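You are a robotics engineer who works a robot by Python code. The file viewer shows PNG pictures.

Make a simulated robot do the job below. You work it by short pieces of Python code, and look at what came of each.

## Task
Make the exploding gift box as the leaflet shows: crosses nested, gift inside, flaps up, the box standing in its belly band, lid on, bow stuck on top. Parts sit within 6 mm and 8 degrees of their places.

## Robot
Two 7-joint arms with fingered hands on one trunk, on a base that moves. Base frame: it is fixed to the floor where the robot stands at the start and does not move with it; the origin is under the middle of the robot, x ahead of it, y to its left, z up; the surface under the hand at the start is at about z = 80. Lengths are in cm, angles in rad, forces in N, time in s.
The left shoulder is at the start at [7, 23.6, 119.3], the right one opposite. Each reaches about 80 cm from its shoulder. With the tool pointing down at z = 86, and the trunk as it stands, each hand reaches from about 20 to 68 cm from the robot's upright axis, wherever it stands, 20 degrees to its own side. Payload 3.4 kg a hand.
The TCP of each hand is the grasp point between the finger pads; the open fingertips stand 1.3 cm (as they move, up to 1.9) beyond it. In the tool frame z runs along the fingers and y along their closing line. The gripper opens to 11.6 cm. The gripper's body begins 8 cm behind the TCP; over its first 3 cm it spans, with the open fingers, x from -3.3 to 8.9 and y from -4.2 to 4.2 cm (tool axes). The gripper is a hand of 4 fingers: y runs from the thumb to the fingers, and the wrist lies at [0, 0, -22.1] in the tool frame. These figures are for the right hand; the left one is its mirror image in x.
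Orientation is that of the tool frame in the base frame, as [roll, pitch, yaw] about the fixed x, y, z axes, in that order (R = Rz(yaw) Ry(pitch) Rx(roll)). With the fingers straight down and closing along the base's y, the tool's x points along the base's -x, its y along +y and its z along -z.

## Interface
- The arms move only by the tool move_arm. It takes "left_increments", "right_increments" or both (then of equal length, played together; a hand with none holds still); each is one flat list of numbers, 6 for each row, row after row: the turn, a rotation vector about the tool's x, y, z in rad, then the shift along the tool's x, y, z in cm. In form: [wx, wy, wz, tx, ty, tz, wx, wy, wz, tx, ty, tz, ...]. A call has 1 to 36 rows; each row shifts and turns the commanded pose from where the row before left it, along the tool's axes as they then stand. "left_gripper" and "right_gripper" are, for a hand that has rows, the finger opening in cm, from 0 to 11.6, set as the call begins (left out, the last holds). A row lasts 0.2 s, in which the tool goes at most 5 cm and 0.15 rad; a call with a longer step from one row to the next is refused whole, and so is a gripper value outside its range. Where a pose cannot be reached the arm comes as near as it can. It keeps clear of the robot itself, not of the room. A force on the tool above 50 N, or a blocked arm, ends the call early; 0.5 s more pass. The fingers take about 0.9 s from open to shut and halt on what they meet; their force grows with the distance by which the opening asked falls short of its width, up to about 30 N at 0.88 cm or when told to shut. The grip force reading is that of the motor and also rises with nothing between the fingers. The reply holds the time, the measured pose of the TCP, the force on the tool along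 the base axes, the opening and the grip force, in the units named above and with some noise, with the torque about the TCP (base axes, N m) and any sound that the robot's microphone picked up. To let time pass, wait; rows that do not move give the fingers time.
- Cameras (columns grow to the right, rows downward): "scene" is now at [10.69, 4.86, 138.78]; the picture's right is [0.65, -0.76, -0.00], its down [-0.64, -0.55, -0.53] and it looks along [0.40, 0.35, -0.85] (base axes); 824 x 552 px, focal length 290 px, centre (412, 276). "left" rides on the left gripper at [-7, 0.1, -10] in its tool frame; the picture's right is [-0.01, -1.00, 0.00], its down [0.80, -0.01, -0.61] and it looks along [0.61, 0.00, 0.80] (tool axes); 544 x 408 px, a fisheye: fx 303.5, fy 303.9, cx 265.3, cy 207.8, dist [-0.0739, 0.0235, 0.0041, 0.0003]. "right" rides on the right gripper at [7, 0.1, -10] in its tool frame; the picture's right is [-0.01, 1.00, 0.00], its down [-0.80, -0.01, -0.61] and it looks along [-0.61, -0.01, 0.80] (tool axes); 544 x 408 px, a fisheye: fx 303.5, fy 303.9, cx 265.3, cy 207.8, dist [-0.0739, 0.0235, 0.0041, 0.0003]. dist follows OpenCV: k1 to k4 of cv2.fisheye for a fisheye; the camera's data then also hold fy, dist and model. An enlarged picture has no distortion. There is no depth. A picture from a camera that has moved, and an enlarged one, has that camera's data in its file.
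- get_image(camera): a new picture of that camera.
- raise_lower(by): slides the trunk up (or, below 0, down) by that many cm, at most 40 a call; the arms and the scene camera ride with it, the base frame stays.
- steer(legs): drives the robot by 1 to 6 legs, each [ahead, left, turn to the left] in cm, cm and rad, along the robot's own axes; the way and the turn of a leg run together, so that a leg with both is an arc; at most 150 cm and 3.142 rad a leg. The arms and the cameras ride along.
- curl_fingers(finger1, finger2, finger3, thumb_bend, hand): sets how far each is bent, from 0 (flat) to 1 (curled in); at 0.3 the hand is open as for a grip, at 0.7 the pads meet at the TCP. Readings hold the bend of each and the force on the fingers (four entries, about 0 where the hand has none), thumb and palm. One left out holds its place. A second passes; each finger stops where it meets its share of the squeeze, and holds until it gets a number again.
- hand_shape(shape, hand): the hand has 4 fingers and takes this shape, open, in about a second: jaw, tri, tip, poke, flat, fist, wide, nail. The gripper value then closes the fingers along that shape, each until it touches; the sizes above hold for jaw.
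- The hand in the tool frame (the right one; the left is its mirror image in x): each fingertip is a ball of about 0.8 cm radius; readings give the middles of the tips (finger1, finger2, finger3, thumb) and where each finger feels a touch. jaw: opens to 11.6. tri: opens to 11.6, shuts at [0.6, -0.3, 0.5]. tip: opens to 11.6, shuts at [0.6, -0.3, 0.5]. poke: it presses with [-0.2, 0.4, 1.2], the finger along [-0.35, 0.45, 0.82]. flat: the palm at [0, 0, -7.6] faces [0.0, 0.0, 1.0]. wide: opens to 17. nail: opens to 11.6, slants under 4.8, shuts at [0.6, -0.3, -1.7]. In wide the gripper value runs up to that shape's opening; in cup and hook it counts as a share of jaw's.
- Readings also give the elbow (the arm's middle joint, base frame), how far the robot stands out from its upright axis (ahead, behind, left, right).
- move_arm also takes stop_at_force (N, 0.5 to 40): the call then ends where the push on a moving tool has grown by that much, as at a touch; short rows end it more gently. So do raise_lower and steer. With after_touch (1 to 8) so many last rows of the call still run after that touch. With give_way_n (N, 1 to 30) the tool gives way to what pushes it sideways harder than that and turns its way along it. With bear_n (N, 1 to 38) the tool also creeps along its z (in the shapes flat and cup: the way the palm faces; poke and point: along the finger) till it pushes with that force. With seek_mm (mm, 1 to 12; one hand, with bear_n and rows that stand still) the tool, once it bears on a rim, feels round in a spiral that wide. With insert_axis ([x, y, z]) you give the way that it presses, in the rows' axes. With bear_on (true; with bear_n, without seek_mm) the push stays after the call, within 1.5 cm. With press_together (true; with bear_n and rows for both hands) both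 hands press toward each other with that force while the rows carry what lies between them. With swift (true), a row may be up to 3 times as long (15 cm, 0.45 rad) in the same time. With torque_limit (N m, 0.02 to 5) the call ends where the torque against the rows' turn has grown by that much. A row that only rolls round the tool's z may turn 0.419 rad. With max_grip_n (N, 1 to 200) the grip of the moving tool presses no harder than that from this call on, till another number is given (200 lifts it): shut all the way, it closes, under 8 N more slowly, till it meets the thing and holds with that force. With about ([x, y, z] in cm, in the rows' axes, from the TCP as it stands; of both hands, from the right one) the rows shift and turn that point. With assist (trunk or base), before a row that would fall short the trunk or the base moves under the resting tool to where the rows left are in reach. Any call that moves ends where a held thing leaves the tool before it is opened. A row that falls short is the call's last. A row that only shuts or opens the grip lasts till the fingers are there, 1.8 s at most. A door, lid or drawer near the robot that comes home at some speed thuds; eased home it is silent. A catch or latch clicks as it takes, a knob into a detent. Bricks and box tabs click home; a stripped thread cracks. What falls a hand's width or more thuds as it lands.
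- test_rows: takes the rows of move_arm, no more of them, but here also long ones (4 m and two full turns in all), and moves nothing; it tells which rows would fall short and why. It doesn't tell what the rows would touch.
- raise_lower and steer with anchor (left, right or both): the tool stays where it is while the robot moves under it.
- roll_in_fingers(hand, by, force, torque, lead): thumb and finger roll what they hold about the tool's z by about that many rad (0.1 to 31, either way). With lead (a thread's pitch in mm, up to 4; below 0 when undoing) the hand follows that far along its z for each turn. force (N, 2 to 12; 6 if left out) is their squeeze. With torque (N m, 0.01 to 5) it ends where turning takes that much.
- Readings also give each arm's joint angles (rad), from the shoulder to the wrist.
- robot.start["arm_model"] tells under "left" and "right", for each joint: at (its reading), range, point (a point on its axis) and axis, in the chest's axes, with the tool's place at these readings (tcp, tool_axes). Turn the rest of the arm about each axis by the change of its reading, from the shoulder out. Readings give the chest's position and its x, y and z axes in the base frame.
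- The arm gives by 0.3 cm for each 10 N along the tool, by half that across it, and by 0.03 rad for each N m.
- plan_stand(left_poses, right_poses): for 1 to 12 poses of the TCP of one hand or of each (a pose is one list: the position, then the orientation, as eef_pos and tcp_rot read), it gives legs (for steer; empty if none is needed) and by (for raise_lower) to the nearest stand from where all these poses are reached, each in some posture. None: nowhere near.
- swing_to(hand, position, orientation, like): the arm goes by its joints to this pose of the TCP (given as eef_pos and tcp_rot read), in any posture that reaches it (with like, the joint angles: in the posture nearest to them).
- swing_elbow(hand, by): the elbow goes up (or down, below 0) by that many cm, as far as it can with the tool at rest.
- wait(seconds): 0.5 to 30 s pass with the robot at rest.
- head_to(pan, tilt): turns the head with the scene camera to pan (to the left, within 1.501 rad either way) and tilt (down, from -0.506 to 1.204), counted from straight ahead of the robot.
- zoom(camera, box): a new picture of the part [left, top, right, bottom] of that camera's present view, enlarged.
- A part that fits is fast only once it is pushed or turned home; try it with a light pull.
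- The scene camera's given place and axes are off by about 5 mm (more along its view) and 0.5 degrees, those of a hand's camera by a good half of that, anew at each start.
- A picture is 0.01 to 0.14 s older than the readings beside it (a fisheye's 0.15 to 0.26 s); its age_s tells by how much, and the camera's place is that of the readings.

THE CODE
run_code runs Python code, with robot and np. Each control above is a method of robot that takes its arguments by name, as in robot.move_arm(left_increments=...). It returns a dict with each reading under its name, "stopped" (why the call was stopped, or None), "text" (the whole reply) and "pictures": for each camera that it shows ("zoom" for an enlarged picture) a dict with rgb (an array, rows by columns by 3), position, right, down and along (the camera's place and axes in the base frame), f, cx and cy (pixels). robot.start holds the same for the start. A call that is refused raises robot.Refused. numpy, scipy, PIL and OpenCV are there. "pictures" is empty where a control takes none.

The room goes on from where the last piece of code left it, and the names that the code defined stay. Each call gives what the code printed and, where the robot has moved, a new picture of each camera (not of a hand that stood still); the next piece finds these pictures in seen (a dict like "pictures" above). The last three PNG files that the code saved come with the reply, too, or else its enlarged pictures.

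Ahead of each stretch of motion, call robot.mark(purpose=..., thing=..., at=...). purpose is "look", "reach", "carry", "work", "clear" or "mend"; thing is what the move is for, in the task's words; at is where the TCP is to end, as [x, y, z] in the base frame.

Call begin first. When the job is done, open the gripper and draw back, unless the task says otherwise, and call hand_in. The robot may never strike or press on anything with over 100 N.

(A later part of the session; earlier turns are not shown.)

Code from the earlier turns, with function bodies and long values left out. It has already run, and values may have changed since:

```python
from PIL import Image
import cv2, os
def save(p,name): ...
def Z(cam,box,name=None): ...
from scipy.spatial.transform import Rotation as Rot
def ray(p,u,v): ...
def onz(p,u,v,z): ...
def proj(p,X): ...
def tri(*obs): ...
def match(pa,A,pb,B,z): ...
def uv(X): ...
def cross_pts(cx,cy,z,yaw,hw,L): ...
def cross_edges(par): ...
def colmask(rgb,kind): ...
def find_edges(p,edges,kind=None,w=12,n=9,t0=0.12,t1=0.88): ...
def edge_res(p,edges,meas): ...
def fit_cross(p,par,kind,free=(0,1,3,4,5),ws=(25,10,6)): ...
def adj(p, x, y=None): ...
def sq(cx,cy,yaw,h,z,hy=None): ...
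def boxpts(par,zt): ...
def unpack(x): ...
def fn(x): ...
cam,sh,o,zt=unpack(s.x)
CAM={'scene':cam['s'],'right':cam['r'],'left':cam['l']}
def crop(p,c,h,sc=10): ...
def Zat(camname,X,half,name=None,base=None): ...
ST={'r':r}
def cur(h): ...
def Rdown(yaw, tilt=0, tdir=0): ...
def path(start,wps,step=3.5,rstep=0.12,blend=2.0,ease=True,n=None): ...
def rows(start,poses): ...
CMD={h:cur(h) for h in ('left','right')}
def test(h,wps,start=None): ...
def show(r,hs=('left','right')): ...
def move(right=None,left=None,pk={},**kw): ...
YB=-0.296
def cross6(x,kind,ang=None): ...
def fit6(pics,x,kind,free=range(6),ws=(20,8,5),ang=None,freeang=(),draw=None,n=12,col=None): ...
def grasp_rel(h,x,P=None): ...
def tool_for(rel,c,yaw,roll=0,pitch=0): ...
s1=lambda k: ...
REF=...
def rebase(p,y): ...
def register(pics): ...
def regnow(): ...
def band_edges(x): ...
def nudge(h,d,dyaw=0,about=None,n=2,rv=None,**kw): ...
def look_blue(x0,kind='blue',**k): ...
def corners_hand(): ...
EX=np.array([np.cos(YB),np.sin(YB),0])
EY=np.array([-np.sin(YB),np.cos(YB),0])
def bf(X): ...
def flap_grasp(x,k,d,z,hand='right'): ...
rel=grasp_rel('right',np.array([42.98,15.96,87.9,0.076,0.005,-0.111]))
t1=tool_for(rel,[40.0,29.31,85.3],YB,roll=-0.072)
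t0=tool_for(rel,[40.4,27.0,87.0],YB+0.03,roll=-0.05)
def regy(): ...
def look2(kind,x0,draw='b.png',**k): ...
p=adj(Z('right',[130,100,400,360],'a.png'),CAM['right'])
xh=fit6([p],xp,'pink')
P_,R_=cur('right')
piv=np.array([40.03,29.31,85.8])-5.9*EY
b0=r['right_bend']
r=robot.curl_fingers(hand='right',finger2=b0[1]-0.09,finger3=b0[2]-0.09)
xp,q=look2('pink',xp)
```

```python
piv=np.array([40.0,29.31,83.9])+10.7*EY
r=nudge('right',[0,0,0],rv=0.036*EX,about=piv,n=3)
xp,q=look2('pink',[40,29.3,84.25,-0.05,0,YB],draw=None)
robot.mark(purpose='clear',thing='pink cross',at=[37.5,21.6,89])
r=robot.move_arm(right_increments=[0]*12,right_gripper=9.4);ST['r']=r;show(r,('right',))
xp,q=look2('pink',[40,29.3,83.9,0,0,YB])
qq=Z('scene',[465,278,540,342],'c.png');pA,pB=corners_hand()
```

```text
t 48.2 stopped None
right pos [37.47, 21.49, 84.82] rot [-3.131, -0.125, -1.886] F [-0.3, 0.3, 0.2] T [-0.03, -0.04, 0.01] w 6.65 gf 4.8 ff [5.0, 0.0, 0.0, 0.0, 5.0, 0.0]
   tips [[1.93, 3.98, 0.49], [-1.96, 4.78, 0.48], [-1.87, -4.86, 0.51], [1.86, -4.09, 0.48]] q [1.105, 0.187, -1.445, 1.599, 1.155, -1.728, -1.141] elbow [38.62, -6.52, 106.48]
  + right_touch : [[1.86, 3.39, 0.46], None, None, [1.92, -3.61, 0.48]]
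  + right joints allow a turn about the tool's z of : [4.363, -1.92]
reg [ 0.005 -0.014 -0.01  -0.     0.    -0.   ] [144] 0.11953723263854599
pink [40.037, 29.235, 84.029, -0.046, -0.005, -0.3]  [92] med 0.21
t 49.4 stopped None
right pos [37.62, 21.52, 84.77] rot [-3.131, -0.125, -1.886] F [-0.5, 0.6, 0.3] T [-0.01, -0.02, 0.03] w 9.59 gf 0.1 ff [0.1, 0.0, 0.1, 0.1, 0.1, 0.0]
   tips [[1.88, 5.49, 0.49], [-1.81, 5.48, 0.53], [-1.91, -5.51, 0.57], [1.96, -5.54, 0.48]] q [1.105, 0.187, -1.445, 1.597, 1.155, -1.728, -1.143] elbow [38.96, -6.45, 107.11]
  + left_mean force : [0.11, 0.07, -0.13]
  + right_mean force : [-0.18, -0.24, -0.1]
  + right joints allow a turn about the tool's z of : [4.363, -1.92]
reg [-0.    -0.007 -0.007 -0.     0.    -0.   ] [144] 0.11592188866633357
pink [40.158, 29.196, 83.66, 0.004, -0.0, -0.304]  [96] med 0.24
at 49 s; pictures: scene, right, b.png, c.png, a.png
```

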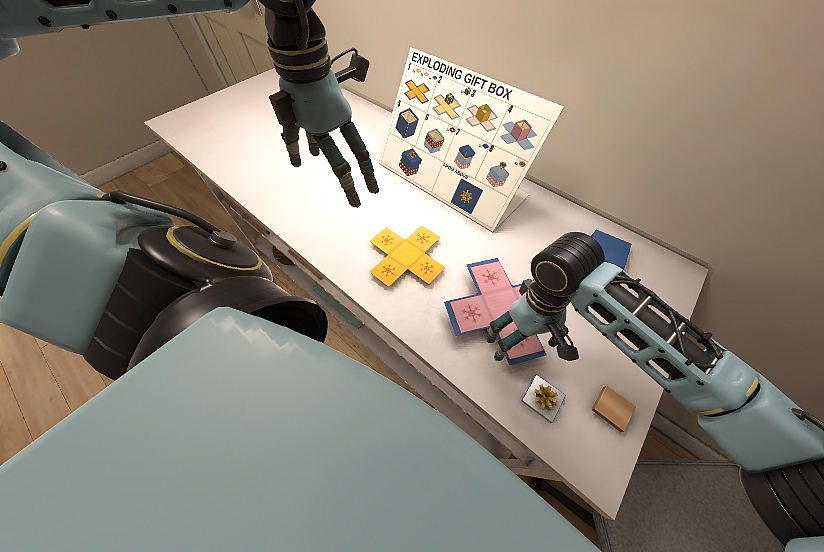

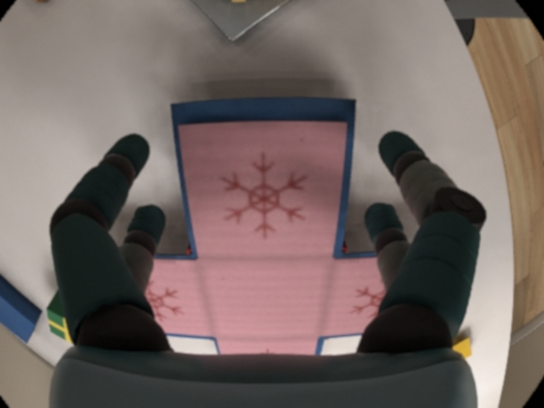

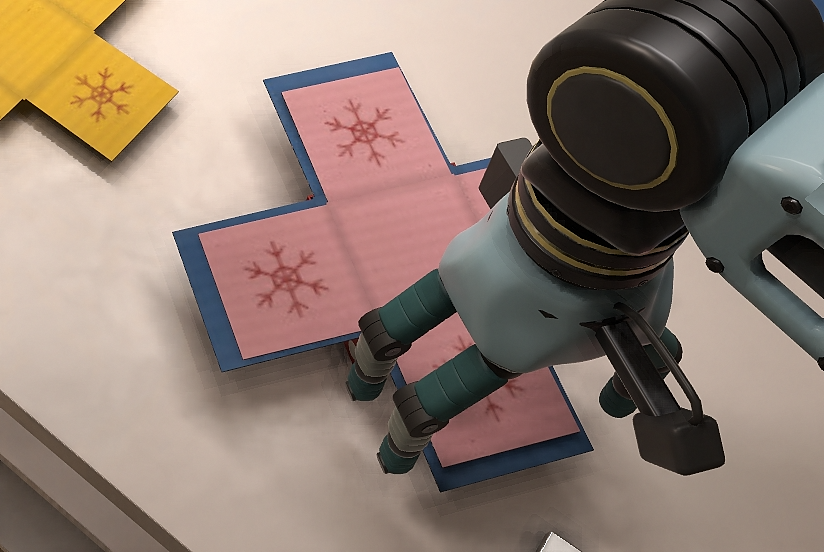

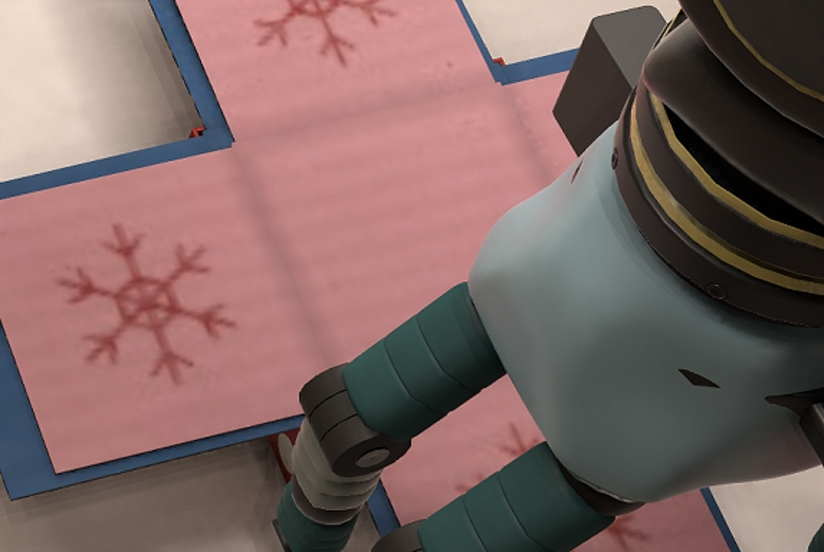

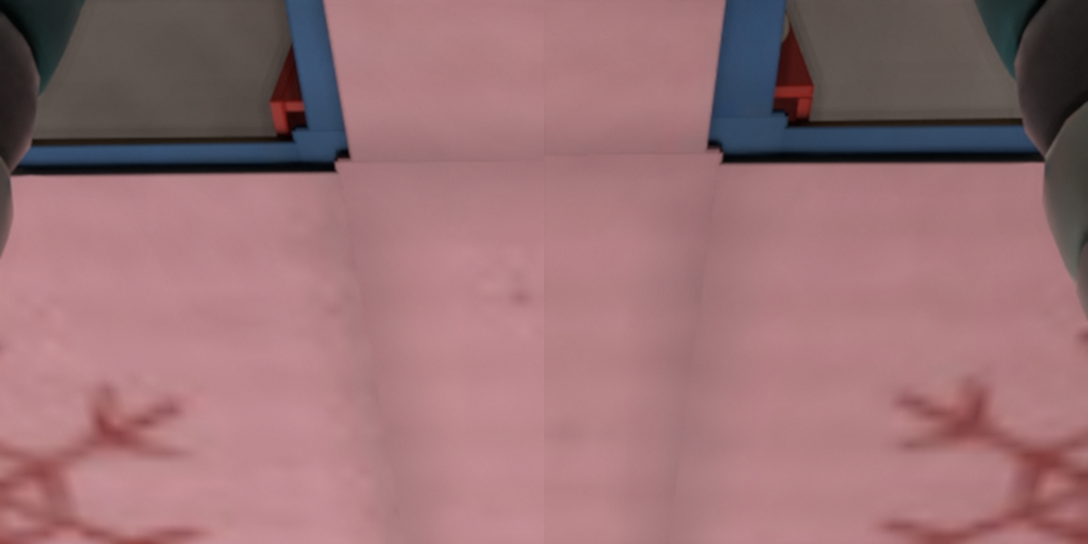

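```python
gy,Ry=flap_grasp(REF['yellow'],1,6.9,81.52,'left');print(gy)
GIFT=o['gift'];gdir=GIFT[2]
Rgift=Rdown(gdir+np.pi,0.3,gdir)
gg=np.array([GIFT[0],GIFT[1],82.4])
P_,R_=CMD['right']
wr=[(P_+[0,0,4.5],R_),([51,15,93],Rdown(gdir+np.pi+0.15,0.2,gdir))]
test('right',wr+[(gg-Rgift[:,2]*6,Rgift),(gg,Rgift)])
wl=[(gy+[-1,-0.5,7],Ry),(gy+[0,0,1.9],Ry)]
test('left',wl+[(gy,Ry),([42,35.9,85.5],Rdown(YB-np.pi/2))])
```

```text
[28.301 59.39  81.52 ]
every row is in reach
right fingertips at the last pose, as now bent (base frame): [[53.8, 32.0, 81.3], [56.4, 34.6, 82.4], [64.0, 26.6, 82.4], [61.4, 24.1, 81.3]]
every row is in reach
left fingertips at the last pose, as now bent (base frame): [[36.1, 39.6, 85.1], [35.0, 35.9, 85.1], [47.6, 32.1, 85.1], [48.7, 35.8, 85.1]]
at 49 s; pictures: scene
```

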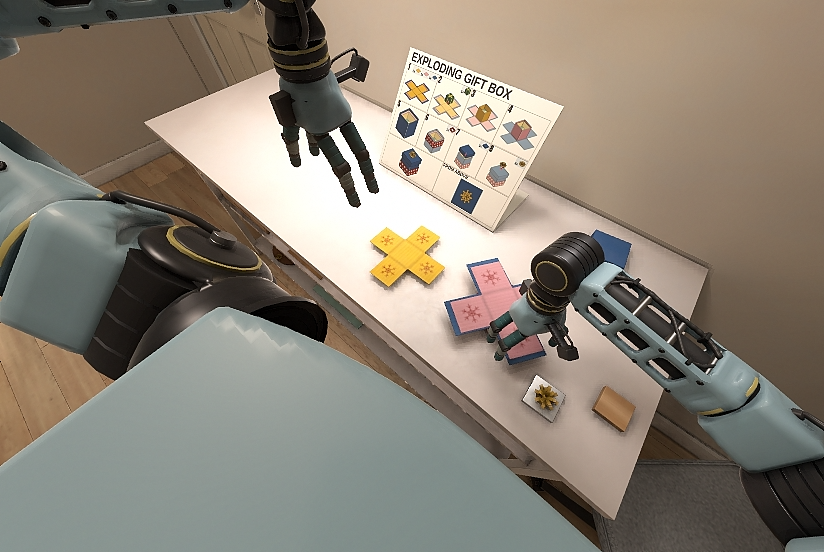

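```python
CMD['left']=cur('left')
robot.mark(purpose='reach',thing='yellow cross',at=gy.tolist())
r=move(right=wr,left=wl,pk=dict(step=3.2,blend=1.5),left_gripper=7.8)
p=adj(Z('left',[90,60,440,360],'a.png'),CAM['left'])
xh=fit6([p],REF['yellow'],'yellow',free=(0,1,2,5));P_,R_=cur('left');print(R_.T@(xh[:3]-P_), CMD['left'][1].T@(xh[:3]-CMD['left'][0]))
y=regy();q=adj(adj(Z('scene',[430,245,575,380],'b.png'),CAM['scene']),y)
xp=fit6([q],[40.1,29.2,83.82,0,0,YB],'pink',free=(0,1,5));print(bf(xp[:3]))
```

```text
t 54.0 stopped None
right pos [51.06, 14.92, 92.97] rot [-3.109, 0.193, -2.217] F [0.3, -0.1, -0.5] T [0.02, -0.02, 0.0] w 9.59 gf 0.0 ff [0.0, 0.1, 0.0, 0.0, 0.0, 0.0]
   tips [[1.88, 5.49, 0.49], [-1.81, 5.48, 0.53], [-1.91, -5.51, 0.57], [1.96, -5.54, 0.48]] q [1.203, 0.604, -1.274, 1.773, 1.169, -1.55, -1.087] elbow [40.47, -17.33, 111.35]
left pos [27.98, 59.28, 83.42] rot [3.139, -0.002, -1.257] F [-0.7, 0.3, 0.5] T [-0.01, 0.01, 0.01] w 7.73 gf 0.1 ff [0.1, 0.0, 0.0, 0.0, 0.0, 0.0]
   tips [[-1.92, 4.7, 0.52], [1.86, 4.72, 0.48], [1.9, -4.7, 0.5], [-1.88, -4.66, 0.45]] q [-0.892, 2.056, 0.258, 1.813, -1.386, 0.846, 0.459] elbow [4.62, 59.72, 125.22]
  + left joints allow a turn about the tool's z of : [3.491, -2.967]
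  + right joints allow a turn about the tool's z of : [4.363, -1.92]
yellow [30.346, 52.689, 81.396, 0.001, 0.0, 0.31]  [105] med 0.23
[ 6.996 -0.221  2.038] [7.006 0.092 2.024]
reg [-0.01   0.005 -0.054 -0.     0.    -0.   ] [131] 0.1135184150950721
pink [40.078, 29.137, 83.82, 0.0, 0.0, -0.305]  [144] med 0.33
[ 0.095 -0.147 83.82 ]
at 54 s; pictures: scene, right, left, a.png, b.png
```

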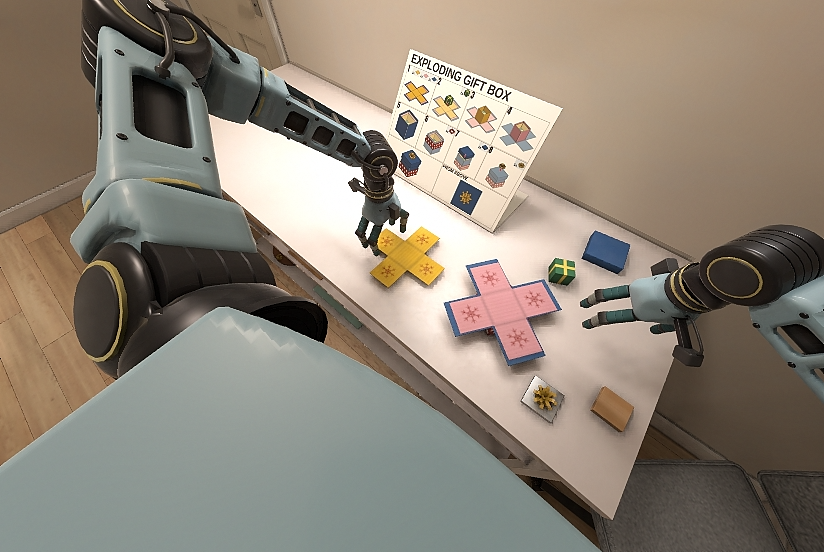

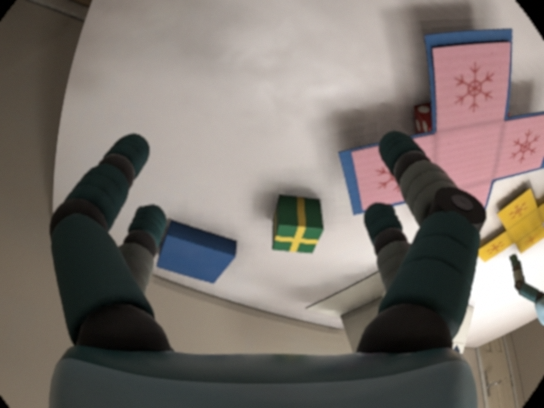

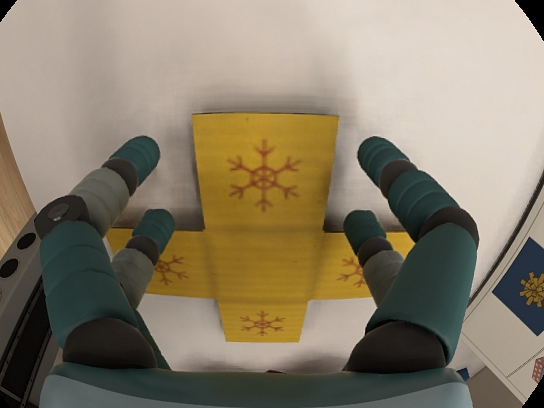

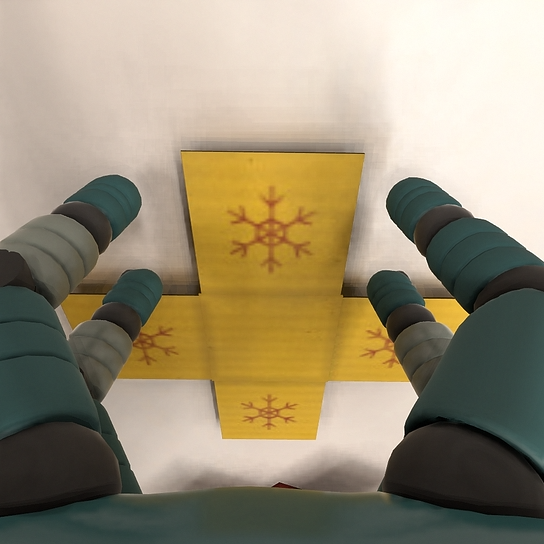

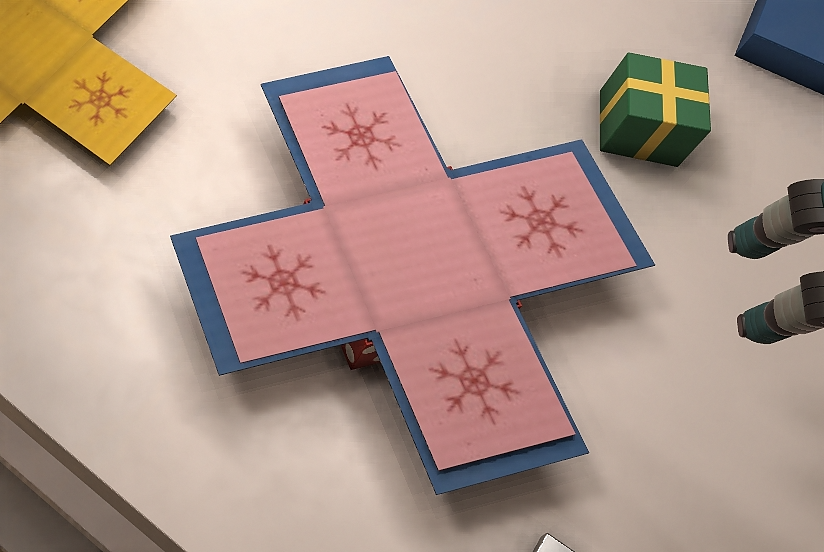

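```python
P_,R_=CMD['left']
r=move(left=[(P_+R_@[0,-0.25,1.88],R_)],pk=dict(n=4))
r=robot.move_arm(left_increments=[0]*6,left_gripper=5.2,max_grip_n=6);ST['r']=r;show(r,('left',))
```

```text
t 55.2 stopped None
left pos [28.41, 59.27, 81.73] rot [3.139, 0.0, -1.257] F [-0.3, 0.2, -0.2] T [-0.01, -0.01, 0.04] w 7.73 gf 0.0 ff [0.0, 0.1, 0.0, 0.1, 0.0, 0.0]
   tips [[-1.92, 4.7, 0.52], [1.86, 4.72, 0.48], [1.9, -4.7, 0.5], [-1.88, -4.66, 0.45]] q [-0.984, 2.093, 0.29, 1.77, -1.372, 0.792, 0.456] elbow [5.88, 59.49, 124.89]
  + left joints allow a turn about the tool's z of : [3.491, -2.967]
t 56.7 stopped stopped in row 1 (left hand): the held thing left the tool; the commanded pose is now the measured one
left pos [28.4, 59.28, 81.72] rot [3.139, 0.0, -1.257] F [0.1, -0.3, 0.1] T [-0.02, 0.01, -0.01] w 5.1 gf 0.2 ff [0.0, 0.1, 0.0, 0.0, 0.1, 0.1]
   tips [[-1.9, 3.35, 0.49], [1.87, 3.39, 0.5], [1.87, -3.4, 0.58], [-1.89, -3.46, 0.55]] q [-0.984, 2.093, 0.29, 1.77, -1.374, 0.792, 0.456] elbow [5.88, 59.49, 124.89]
  + left_mean force : [0.41, 0.09, -0.37]
  + right_mean force : [0.03, -0.06, -0.21]
  + left joints allow a turn about the tool's z of : [3.491, -2.967]
  + stopped in row 1 (left hand) : the held thing left the tool; the commanded pose is now the measured one
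at 57 s; pictures: scene, left
```

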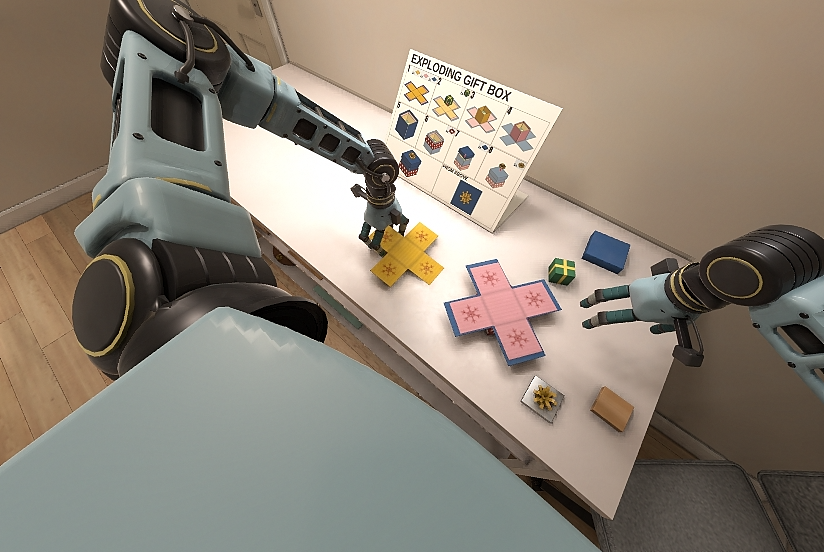

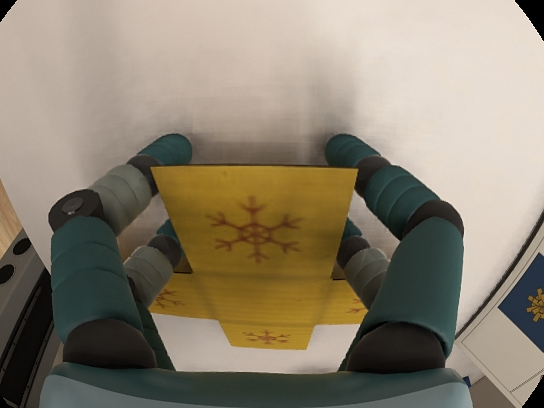

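```python
CMD['left']=cur('left')
q=adj(Z('scene',[350,205,460,295],'b.png'),CAM['scene']);p=adj(Z('left',[110,100,420,370],'a.png'),CAM['left'])
x0=REF['yellow'].copy();x0[3]=0.15;x0[2]+=0.4
xy_=fit6([q],x0,'yellow',ws=(40,20,10,6),freeang=(1,));xy2=fit6([p],xy_,'yellow',ws=(40,20,10,6),freeang=(1,))
```

```text
yellow [30.595, 53.104, 82.052, 0.198, 0.005, 0.363] [0.0, -0.024, 0.0, 0.0] [127] med 0.19
yellow [30.659, 52.944, 82.202, 0.192, -0.066, 0.349] [0.0, -0.006, 0.0, 0.0] [80] med 0.2
at 57 s; pictures: b.png, a.png
```

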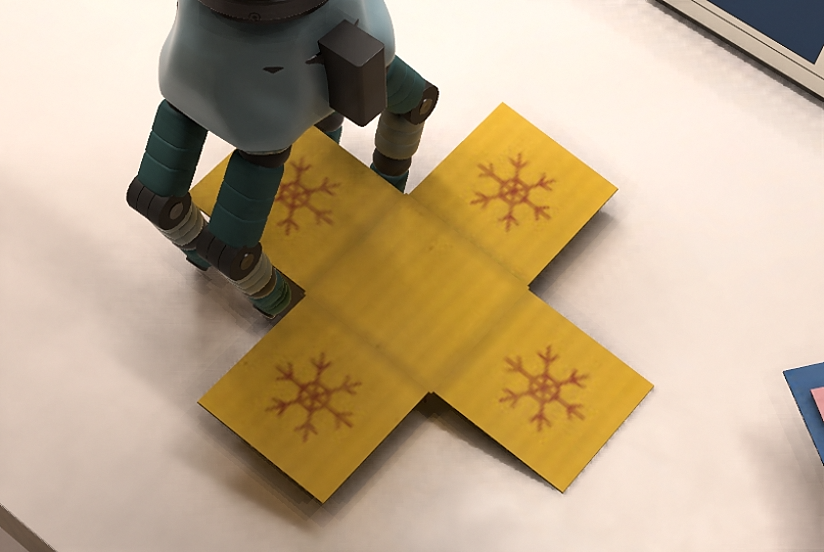

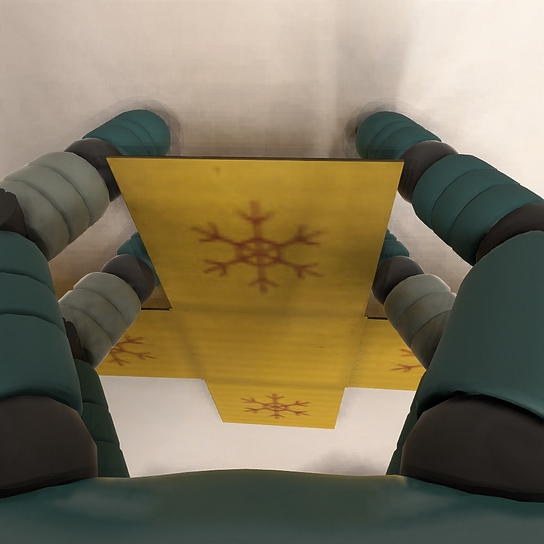

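```python
robot.mark(purpose='mend',thing='yellow cross',at=[28.3,59.4,81.8])
r=robot.move_arm(left_increments=[0]*12,left_gripper=7.6);ST['r']=r;show(r,('left',))
q=adj(Z('scene',[350,205,460,295],'b.png'),CAM['scene']);p=adj(Z('left',[110,90,420,370],'a.png'),CAM['left'])
xy_=fit6([q],REF['yellow'],'yellow',ws=(40,20,10,6));xy2=fit6([p],xy_,'yellow',ws=(40,20,10,6))
P_,R_=cur('left');print(R_.T@(xy_[:3]-P_),R_.T@(xy2[:3]-P_));print(R_.T@(p['position']-P_))
tips=[P_+R_@t for t in r['left_fingertips']]
def drawtips(p,tips,name,rad=0.85):
    im=p['rgb'].copy()
    for t in tips:
        d=t-p['position'];d/=np.linalg.norm(d);a=np.cross(d,[0,0.3,1]);a/=np.linalg.norm(a);b=np.cross(d,a)
        C=proj(p,[t+rad*(a*np.cos(k)+b*np.sin(k)) for k in np.linspace(0,2*np.pi,40)])
        cv2.polylines(im,[((C-.5)*16).astype(np.int32)],True,(255,0,0),1,cv2.LINE_AA,4)
    Image.fromarray(im).save(name)
drawtips(p,tips,'a.png');drawtips(adj(Z('scene',[350,205,420,265]),CAM['scene']),tips,'c.png')
```

```text
t 57.7 stopped None
left pos [28.4, 59.28, 81.72] rot [3.139, 0.0, -1.257] F [0.1, 0.6, 0.5] T [-0.04, 0.0, -0.01] w 7.61 gf 0.0 ff [0.1, 0.0, 0.1, 0.0, 0.0, 0.0]
   tips [[-1.88, 4.67, 0.54], [1.89, 4.61, 0.48], [1.88, -4.58, 0.43], [-1.91, -4.6, 0.45]] q [-0.984, 2.093, 0.29, 1.77, -1.374, 0.792, 0.456] elbow [5.88, 59.49, 124.89]
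  + left_mean force : [0.03, -0.19, -0.01]
  + right_mean force : [-0.17, -0.07, -0.24]
  + left joints allow a turn about the tool's z of : [3.491, -2.967]
yellow [30.558, 53.147, 81.484, -0.004, 0.005, 0.354]  [125] med 0.29
yellow [30.62, 53.061, 81.356, -0.008, 0.005, 0.356]  [96] med 0.19
[ 6.5   -0.161  0.236] [ 6.6   -0.193  0.363]
[-6.909 -0.142 -9.721]
at 58 s; pictures: scene, left, b.png, a.png, c.png
```

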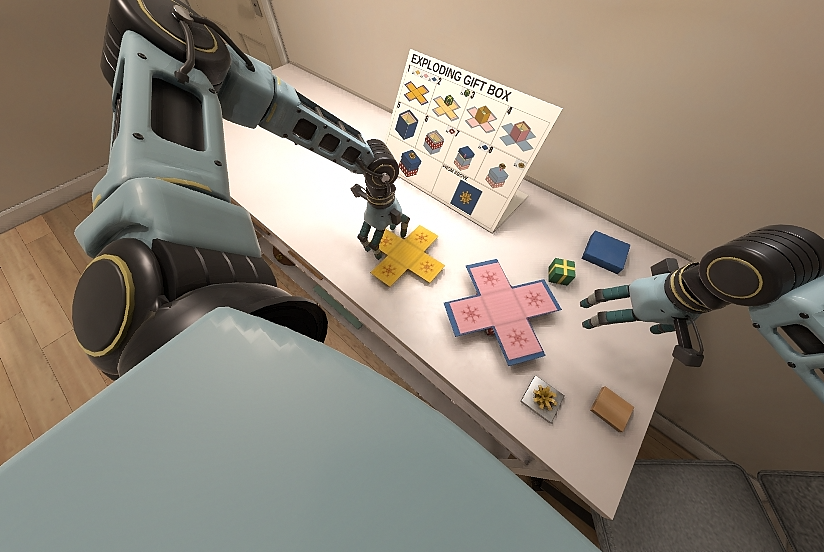

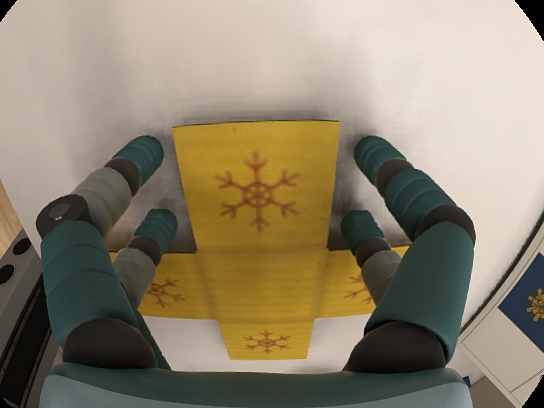

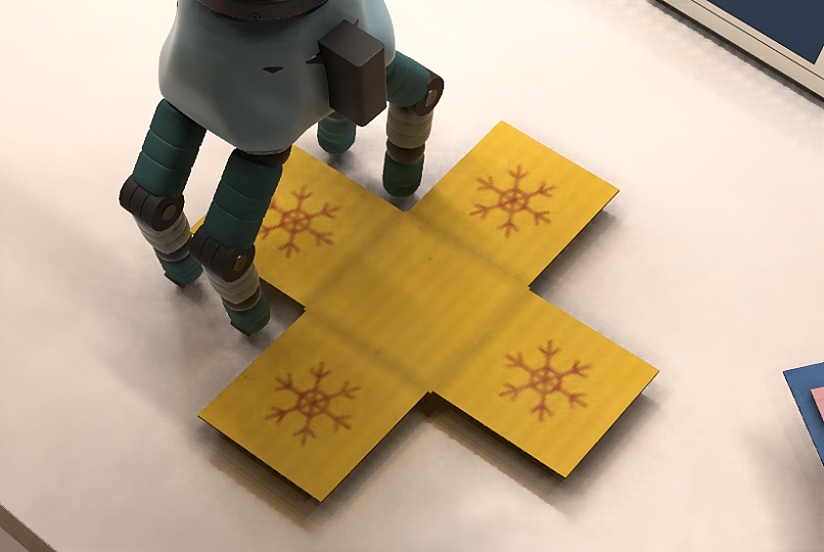

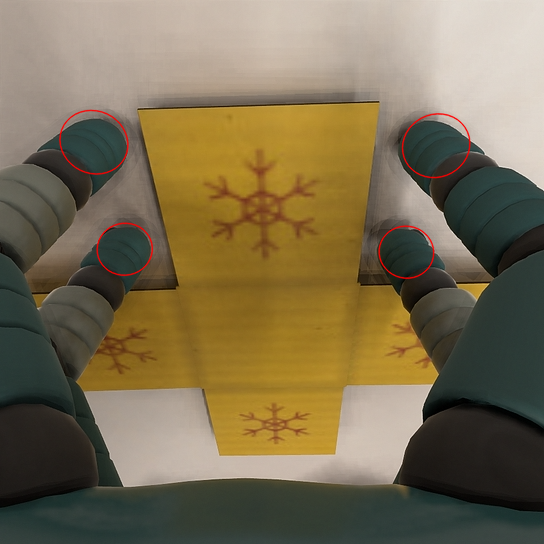

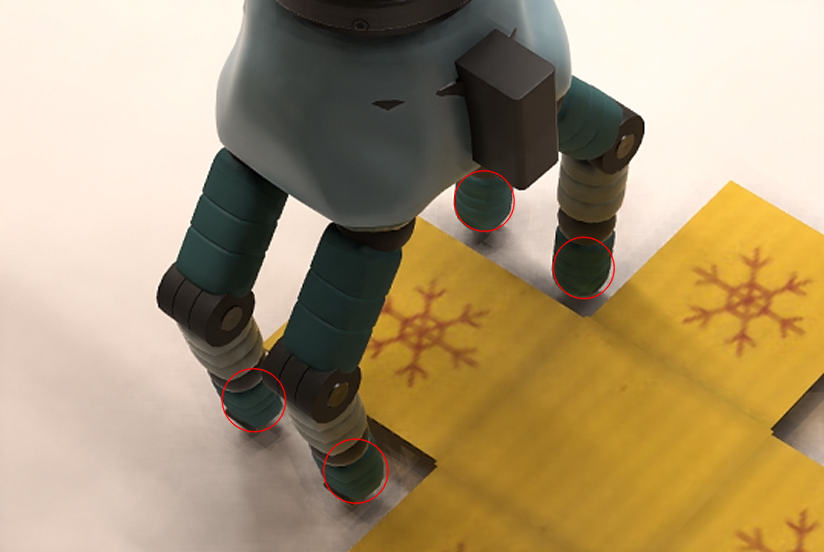

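```python
P_,R_=CMD['left'];piv=P_+R_@[1.9,0,0.5]
ax=R_[:,1]
Q=Rot.from_rotvec(ax*0.03).as_matrix()
sgn=1 if (Q@(R_@[-3.8,0,0]))[2]>0 else -1
r=nudge('left',[0,0,0.02],rv=(Rot.from_rotvec([0,0,0.04])*Rot.from_rotvec(ax*0.03*sgn)).as_rotvec(),about=piv,n=3)
r=robot.move_arm(left_increments=[0]*12,left_gripper=5.95,max_grip_n=3);ST['r']=r;show(r,('left',))
p=adj(Z('left',[110,90,420,370],'a.png'),CAM['left']);xy2=fit6([p],xy2,'yellow')
```

```text
t 58.9 stopped None
left pos [28.28, 59.35, 81.7] rot [3.139, 0.032, -1.218] F [0.0, -0.3, -0.4] T [-0.01, 0.01, 0.02] w 7.63 gf 0.1 ff [0.1, 0.0, 0.1, 0.1, 0.0, 0.1]
   tips [[-1.88, 4.67, 0.54], [1.89, 4.61, 0.48], [1.88, -4.58, 0.43], [-1.89, -4.56, 0.52]] q [-0.972, 2.119, 0.271, 1.787, -1.403, 0.791, 0.548] elbow [6.17, 59.49, 125.09]
  + left joints allow a turn about the tool's z of : [3.491, -2.793]
t 60.8 stopped stopped in row 2 (left hand): the held thing left the tool; the commanded pose is now the measured one
left pos [28.32, 59.37, 81.7] rot [3.139, 0.032, -1.218] F [-0.5, -0.3, -0.4] T [0.04, 0.02, 0.0] w 5.93 gf 0.1 ff [0.1, 0.3, 0.2, 0.1, 0.1, 0.0]
   tips [[-1.84, 3.68, 0.4], [1.87, 3.83, 0.33], [1.81, -3.93, 0.42], [-1.89, -3.77, 0.39]] q [-0.974, 2.121, 0.272, 1.785, -1.401, 0.791, 0.548] elbow [6.49, 59.17, 125.01]
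  + left_mean force : [-0.15, 0.31, 0.03]
  + right_mean force : [0.04, 0.03, 0.19]
  + left joints allow a turn about the tool's z of : [3.491, -2.793]
  + stopped in row 2 (left hand) : the held thing left the tool; the commanded pose is now the measured one
yellow [30.382, 53.079, 81.802, -0.109, 0.007, 0.349]  [69] med 0.2
at 61 s; pictures: scene, left, a.png
```

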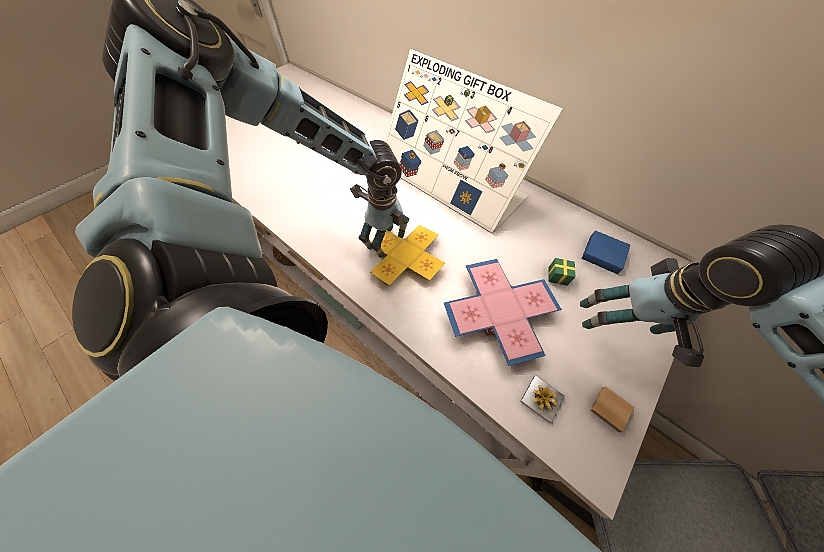

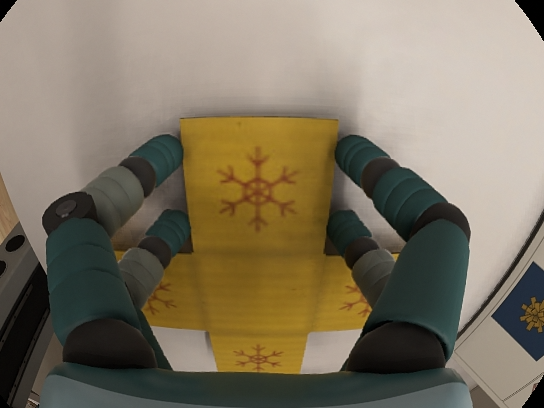

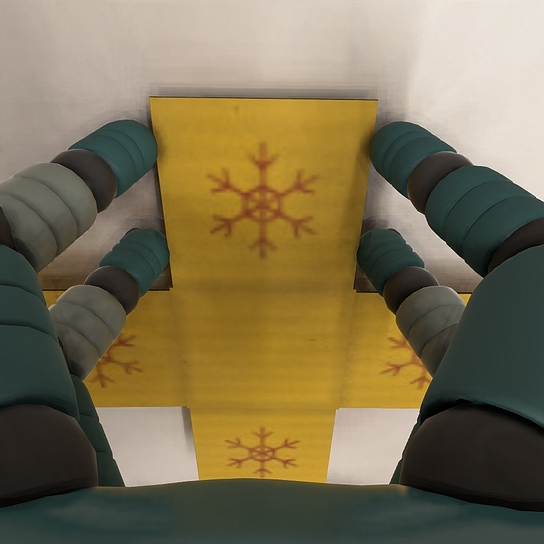

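```python
CMD['left']=cur('left')
q=adj(Z('scene',[355,205,460,295],'b.png'),CAM['scene'])
xy_=fit6([q],xy2,'yellow',ws=(20,10,6));xy3=fit6([q,p],xy2,'yellow',ws=(20,10,6),freeang=(1,))
P_,R_=cur('left')
for x in (xy_,xy2,xy3):
    c,Rr=grasp_rel('left',x,(P_,R_));n=Rr[:,2]
    print(c,[round(c[2]-(n[0]*(xx-c[0])+n[1]*(0-c[1]))/n[2],2) for xx in (-1.9,1.9)])
print(r['left_bend'],r.get('left_touch'))
```

```text
yellow [30.53, 53.184, 81.814, -0.079, 0.012, 0.349]  [121] med 0.28
yellow [30.477, 53.132, 81.894, -0.083, 0.009, 0.348] [0.0, -0.044, 0.0, 0.0] [122, 64] med 0.32
[ 6.561  0.065 -0.324] [np.float64(0.62), np.float64(0.2)]
[ 6.61   0.239 -0.313] [np.float64(0.9), np.float64(0.36)]
[ 6.59   0.132 -0.405] [np.float64(0.58), np.float64(0.14)]
[0.5, 0.49, 0.49, 0.49] None
at 61 s; pictures: b.png
```

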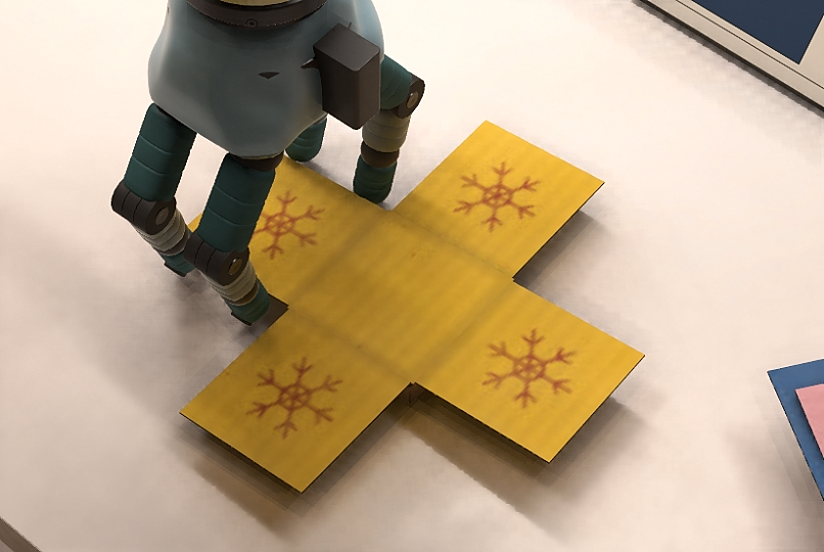

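```python
r=robot.curl_fingers(hand='left',finger2=0.505,finger3=0.505);ST['r']=r;show(r,('left',));print(r['left_bend'])
q=adj(Z('scene',[355,205,460,295],'b.png'),CAM['scene']);p=adj(Z('left',[110,90,420,370],'a.png'),CAM['left'])
xy_=fit6([q],xy_,'yellow',ws=(25,10,6),freeang=(1,));xy2=fit6([p],xy_,'yellow',freeang=(1,))
```

```text
t 61.8 stopped None
left pos [28.32, 59.37, 81.7] rot [3.139, 0.032, -1.218] F [-0.9, -1.0, 0.0] T [-0.01, 0.01, -0.02] w 6.0 gf 0.9 ff [0.0, 0.9, 0.8, 0.0, 0.0, 0.0]
   tips [[-1.84, 3.68, 0.4], [1.87, 3.83, 0.33], [1.9, -3.83, 0.53], [-1.93, -3.79, 0.4]] q [-0.974, 2.121, 0.272, 1.785, -1.401, 0.791, 0.548] elbow [6.49, 59.17, 125.01]
  + left_mean force : [0.13, 0.19, -0.36]
  + left_touch : [None, [1.94, 3.09, 0.43], [1.87, -3.04, 0.52], None]
  + right_mean force : [-0.04, -0.01, -0.26]
[0.5, 0.49, 0.49, 0.49]
yellow [30.529, 53.189, 81.765, -0.072, 0.011, 0.35] [0.0, -0.048, 0.0, 0.0] [120] med 0.22
yellow [30.41, 53.074, 81.756, -0.068, 0.011, 0.35] [0.0, -0.055, 0.0, 0.0] [80] med 0.25
at 62 s; pictures: scene, b.png, a.png
```

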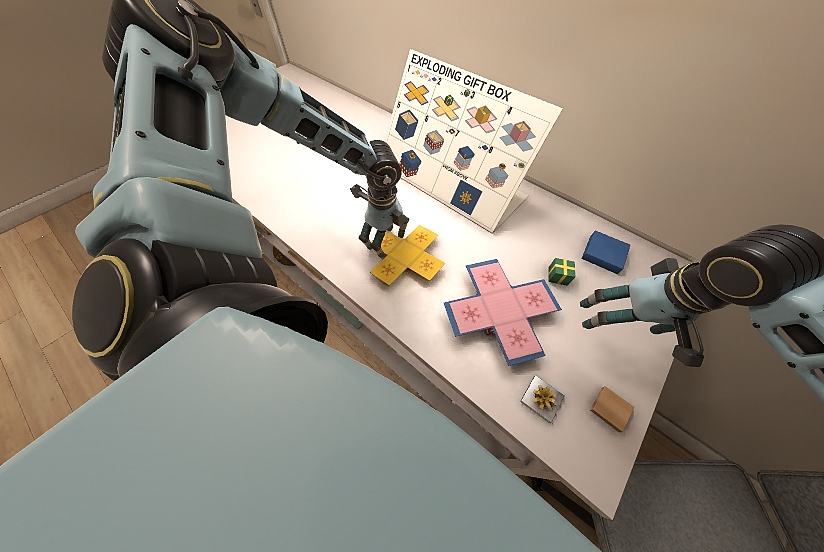

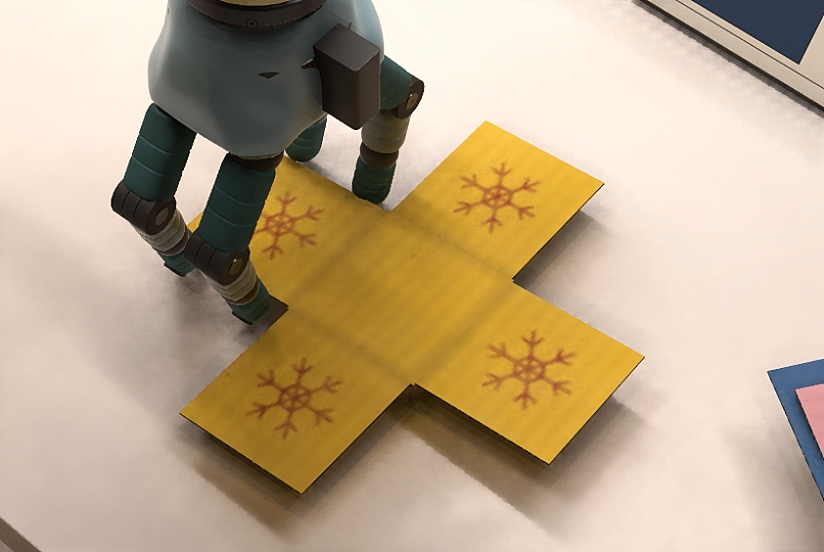

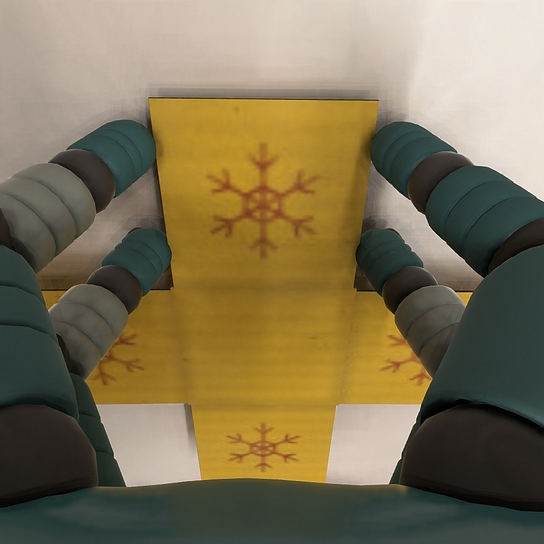

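```python
r=robot.curl_fingers(hand='left',finger2=0.513,finger3=0.513);ST['r']=r;show(r,('left',))
ff=r['left_finger forces']
if min(ff[1],ff[2])>0.7:
    robot.mark(purpose='carry',thing='yellow cross',at=[42,35.7,85.3])
    P_,R_=CMD['left']
    r=move(left=[(P_+[0.3,-0.5,4.3],R_)],pk=dict(step=1.2))
q=adj(Z('scene',[355,195,470,290],'b.png'),CAM['scene']);p=adj(Z('left',[110,90,420,370]),CAM['left'])
x0=xy_.copy();x0[:3]+=[0.3,-0.5,4.3]
xy_=fit6([q],x0,'yellow',ws=(25,10,6),freeang=(1,));xy2=fit6([p],xy_,'yellow',freeang=(1,))
```

```text
t 62.7 stopped None
left pos [28.32, 59.37, 81.7] rot [3.139, 0.032, -1.218] F [0.6, -0.9, -0.6] T [0.0, 0.03, -0.02] w 5.99 gf 1.4 ff [0.1, 1.1, 1.2, 0.0, 0.1, 0.0]
   tips [[-1.84, 3.68, 0.4], [1.87, 3.83, 0.33], [1.9, -3.83, 0.53], [-1.93, -3.79, 0.4]] q [-0.974, 2.121, 0.272, 1.785, -1.401, 0.791, 0.548] elbow [6.49, 59.17, 125.01]
  + left_mean force : [0.01, -0.37, 0.11]
  + left_touch : [None, [1.96, 3.1, 0.55], [1.88, -3.1, 0.49], None]
  + right_mean force : [-0.06, -0.17, 0.12]
t 64.5 stopped None
left pos [28.55, 58.62, 86.04] rot [3.139, 0.032, -1.218] F [-1.3, 0.1, -0.1] T [-0.03, 0.0, 0.03] w 5.99 gf 1.4 ff [0.1, 1.0, 1.3, 0.0, 0.0, 0.0]
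   tips [[-1.84, 3.68, 0.4], [1.87, 3.83, 0.33], [1.9, -3.83, 0.53], [-1.89, -3.7, 0.47]] q [-0.801, 2.087, 0.234, 1.859, -1.382, 0.902, 0.548] elbow [4.82, 59.01, 126.93]
  + left_touch : [None, [1.87, 3.15, 0.41], [1.97, -3.16, 0.46], None]
  + left joints allow a turn about the tool's z of : [3.491, -2.793]
yellow [30.856, 52.665, 85.961, -0.068, 0.007, 0.348] [0.0, -0.058, 0.0, 0.0] [120] med 0.19
yellow [30.819, 52.648, 86.18, -0.042, 0.01, 0.339] [0.0, -0.029, 0.0, 0.0] [77] med 0.27
at 65 s; pictures: scene, left, b.png
```

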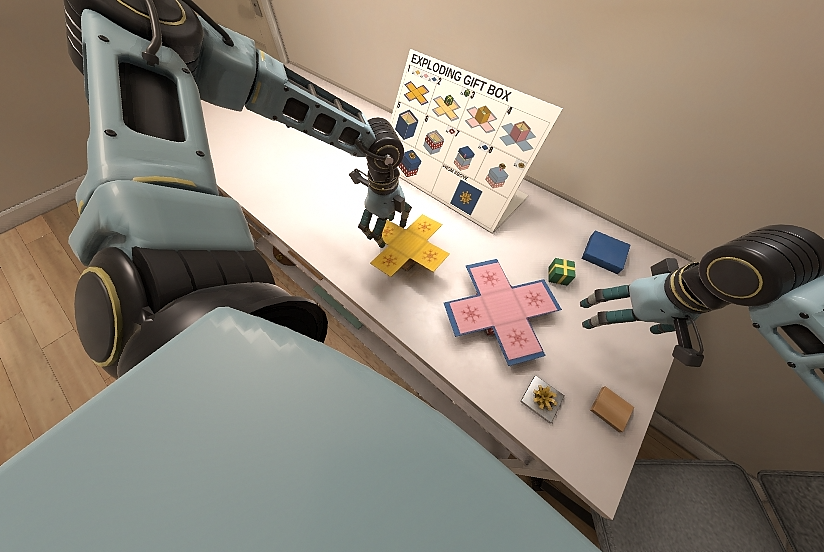

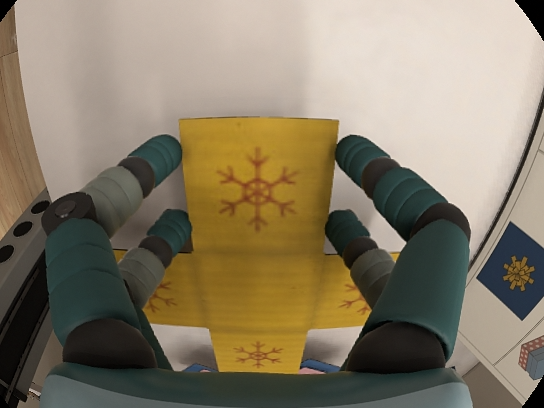

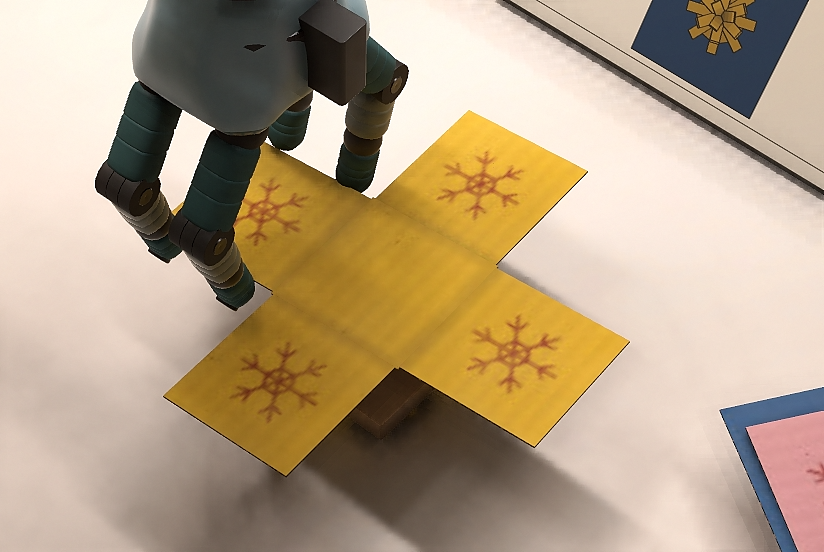

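```python
rel=grasp_rel('left',np.array([30.84,52.66,86.05,-0.062,0.008,0.346]))
t1=tool_for(rel,[40.06,29.18,85.15],-0.302,roll=0.056);t0=tool_for(rel,[39.3,31.2,86.4],-0.25,roll=0.04)
print(t1[0])
r=move(left=[t0,t1],pk=dict(step=2.0,rstep=0.07,blend=1.0))
q=adj(Z('scene',[430,245,575,380],'b.png'),CAM['scene']);p=adj(Z('left',[110,70,420,370],'a.png'),CAM['left'])
xy_=fit6([q],[40.06,29.18,85.15,0.056,0,-0.302],'yellow',ws=(25,10,6),freeang=(1,));xy2=fit6([p],xy_,'yellow',freeang=(1,))
xp=fit6([q],[40.08,29.14,83.82,0,0,-0.305],'pink',free=(0,1,5),ws=(6,4));xb=fit6([q],[39.98,29.31,83.74,0,0,-0.298],'blue',free=(0,1,5),ws=(5,4))
xp2=fit6([p],[40.08,29.14,83.82,0,0,-0.305],'pink',free=(0,1,2,5),ws=(10,5))
```

```text
[42.027 35.433 85.877]
t 67.8 stopped None
left pos [38.69, 41.2, 86.88] rot [-3.133, 0.112, -1.709] F [1.0, 0.5, 0.5] T [0.02, 0.0, -0.03] w 5.99 gf 1.0 ff [0.1, 1.1, 1.1, 0.0, 0.1, 0.0]
   tips [[-1.84, 3.68, 0.4], [1.87, 3.83, 0.33], [1.94, -3.73, 0.46], [-1.89, -3.7, 0.47]] q [-1.152, 2.559, 0.723, 1.848, -1.463, 0.974, 0.661] elbow [17.86, 53.04, 127.07]
  + left_touch : [None, [1.92, 3.11, 0.41], [1.87, -3.11, 0.49], None]
  + left hand out of reach, approached as far as the arm can : row 12 (row 12: joint 1, 2 at its end (1 is at the shoulder); short by 1.4 cm and 0.035 rad)
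  + left joints allow a turn about the tool's z of : [3.665, -2.269]
yellow [40.279, 28.609, 85.866, -0.105, 0.037, -0.129] [0.0, 0.051, 0.0, 0.0] [13] med 0.03
yellow [42.686, 28.947, 86.455, -0.446, -0.387, 0.587] [0.0, 0.186, 0.0, 0.0] [10] med 0.03
pink [40.052, 29.179, 83.82, 0.0, 0.0, -0.305]  [87] med 0.31
blue [39.965, 29.318, 83.74, 0.0, 0.0, -0.299]  [87] med 0.39
pink [40.032, 29.07, 83.741, 0.0, 0.0, -0.305]  [26] med 0.17
at 68 s; pictures: scene, left, b.png, a.png
```

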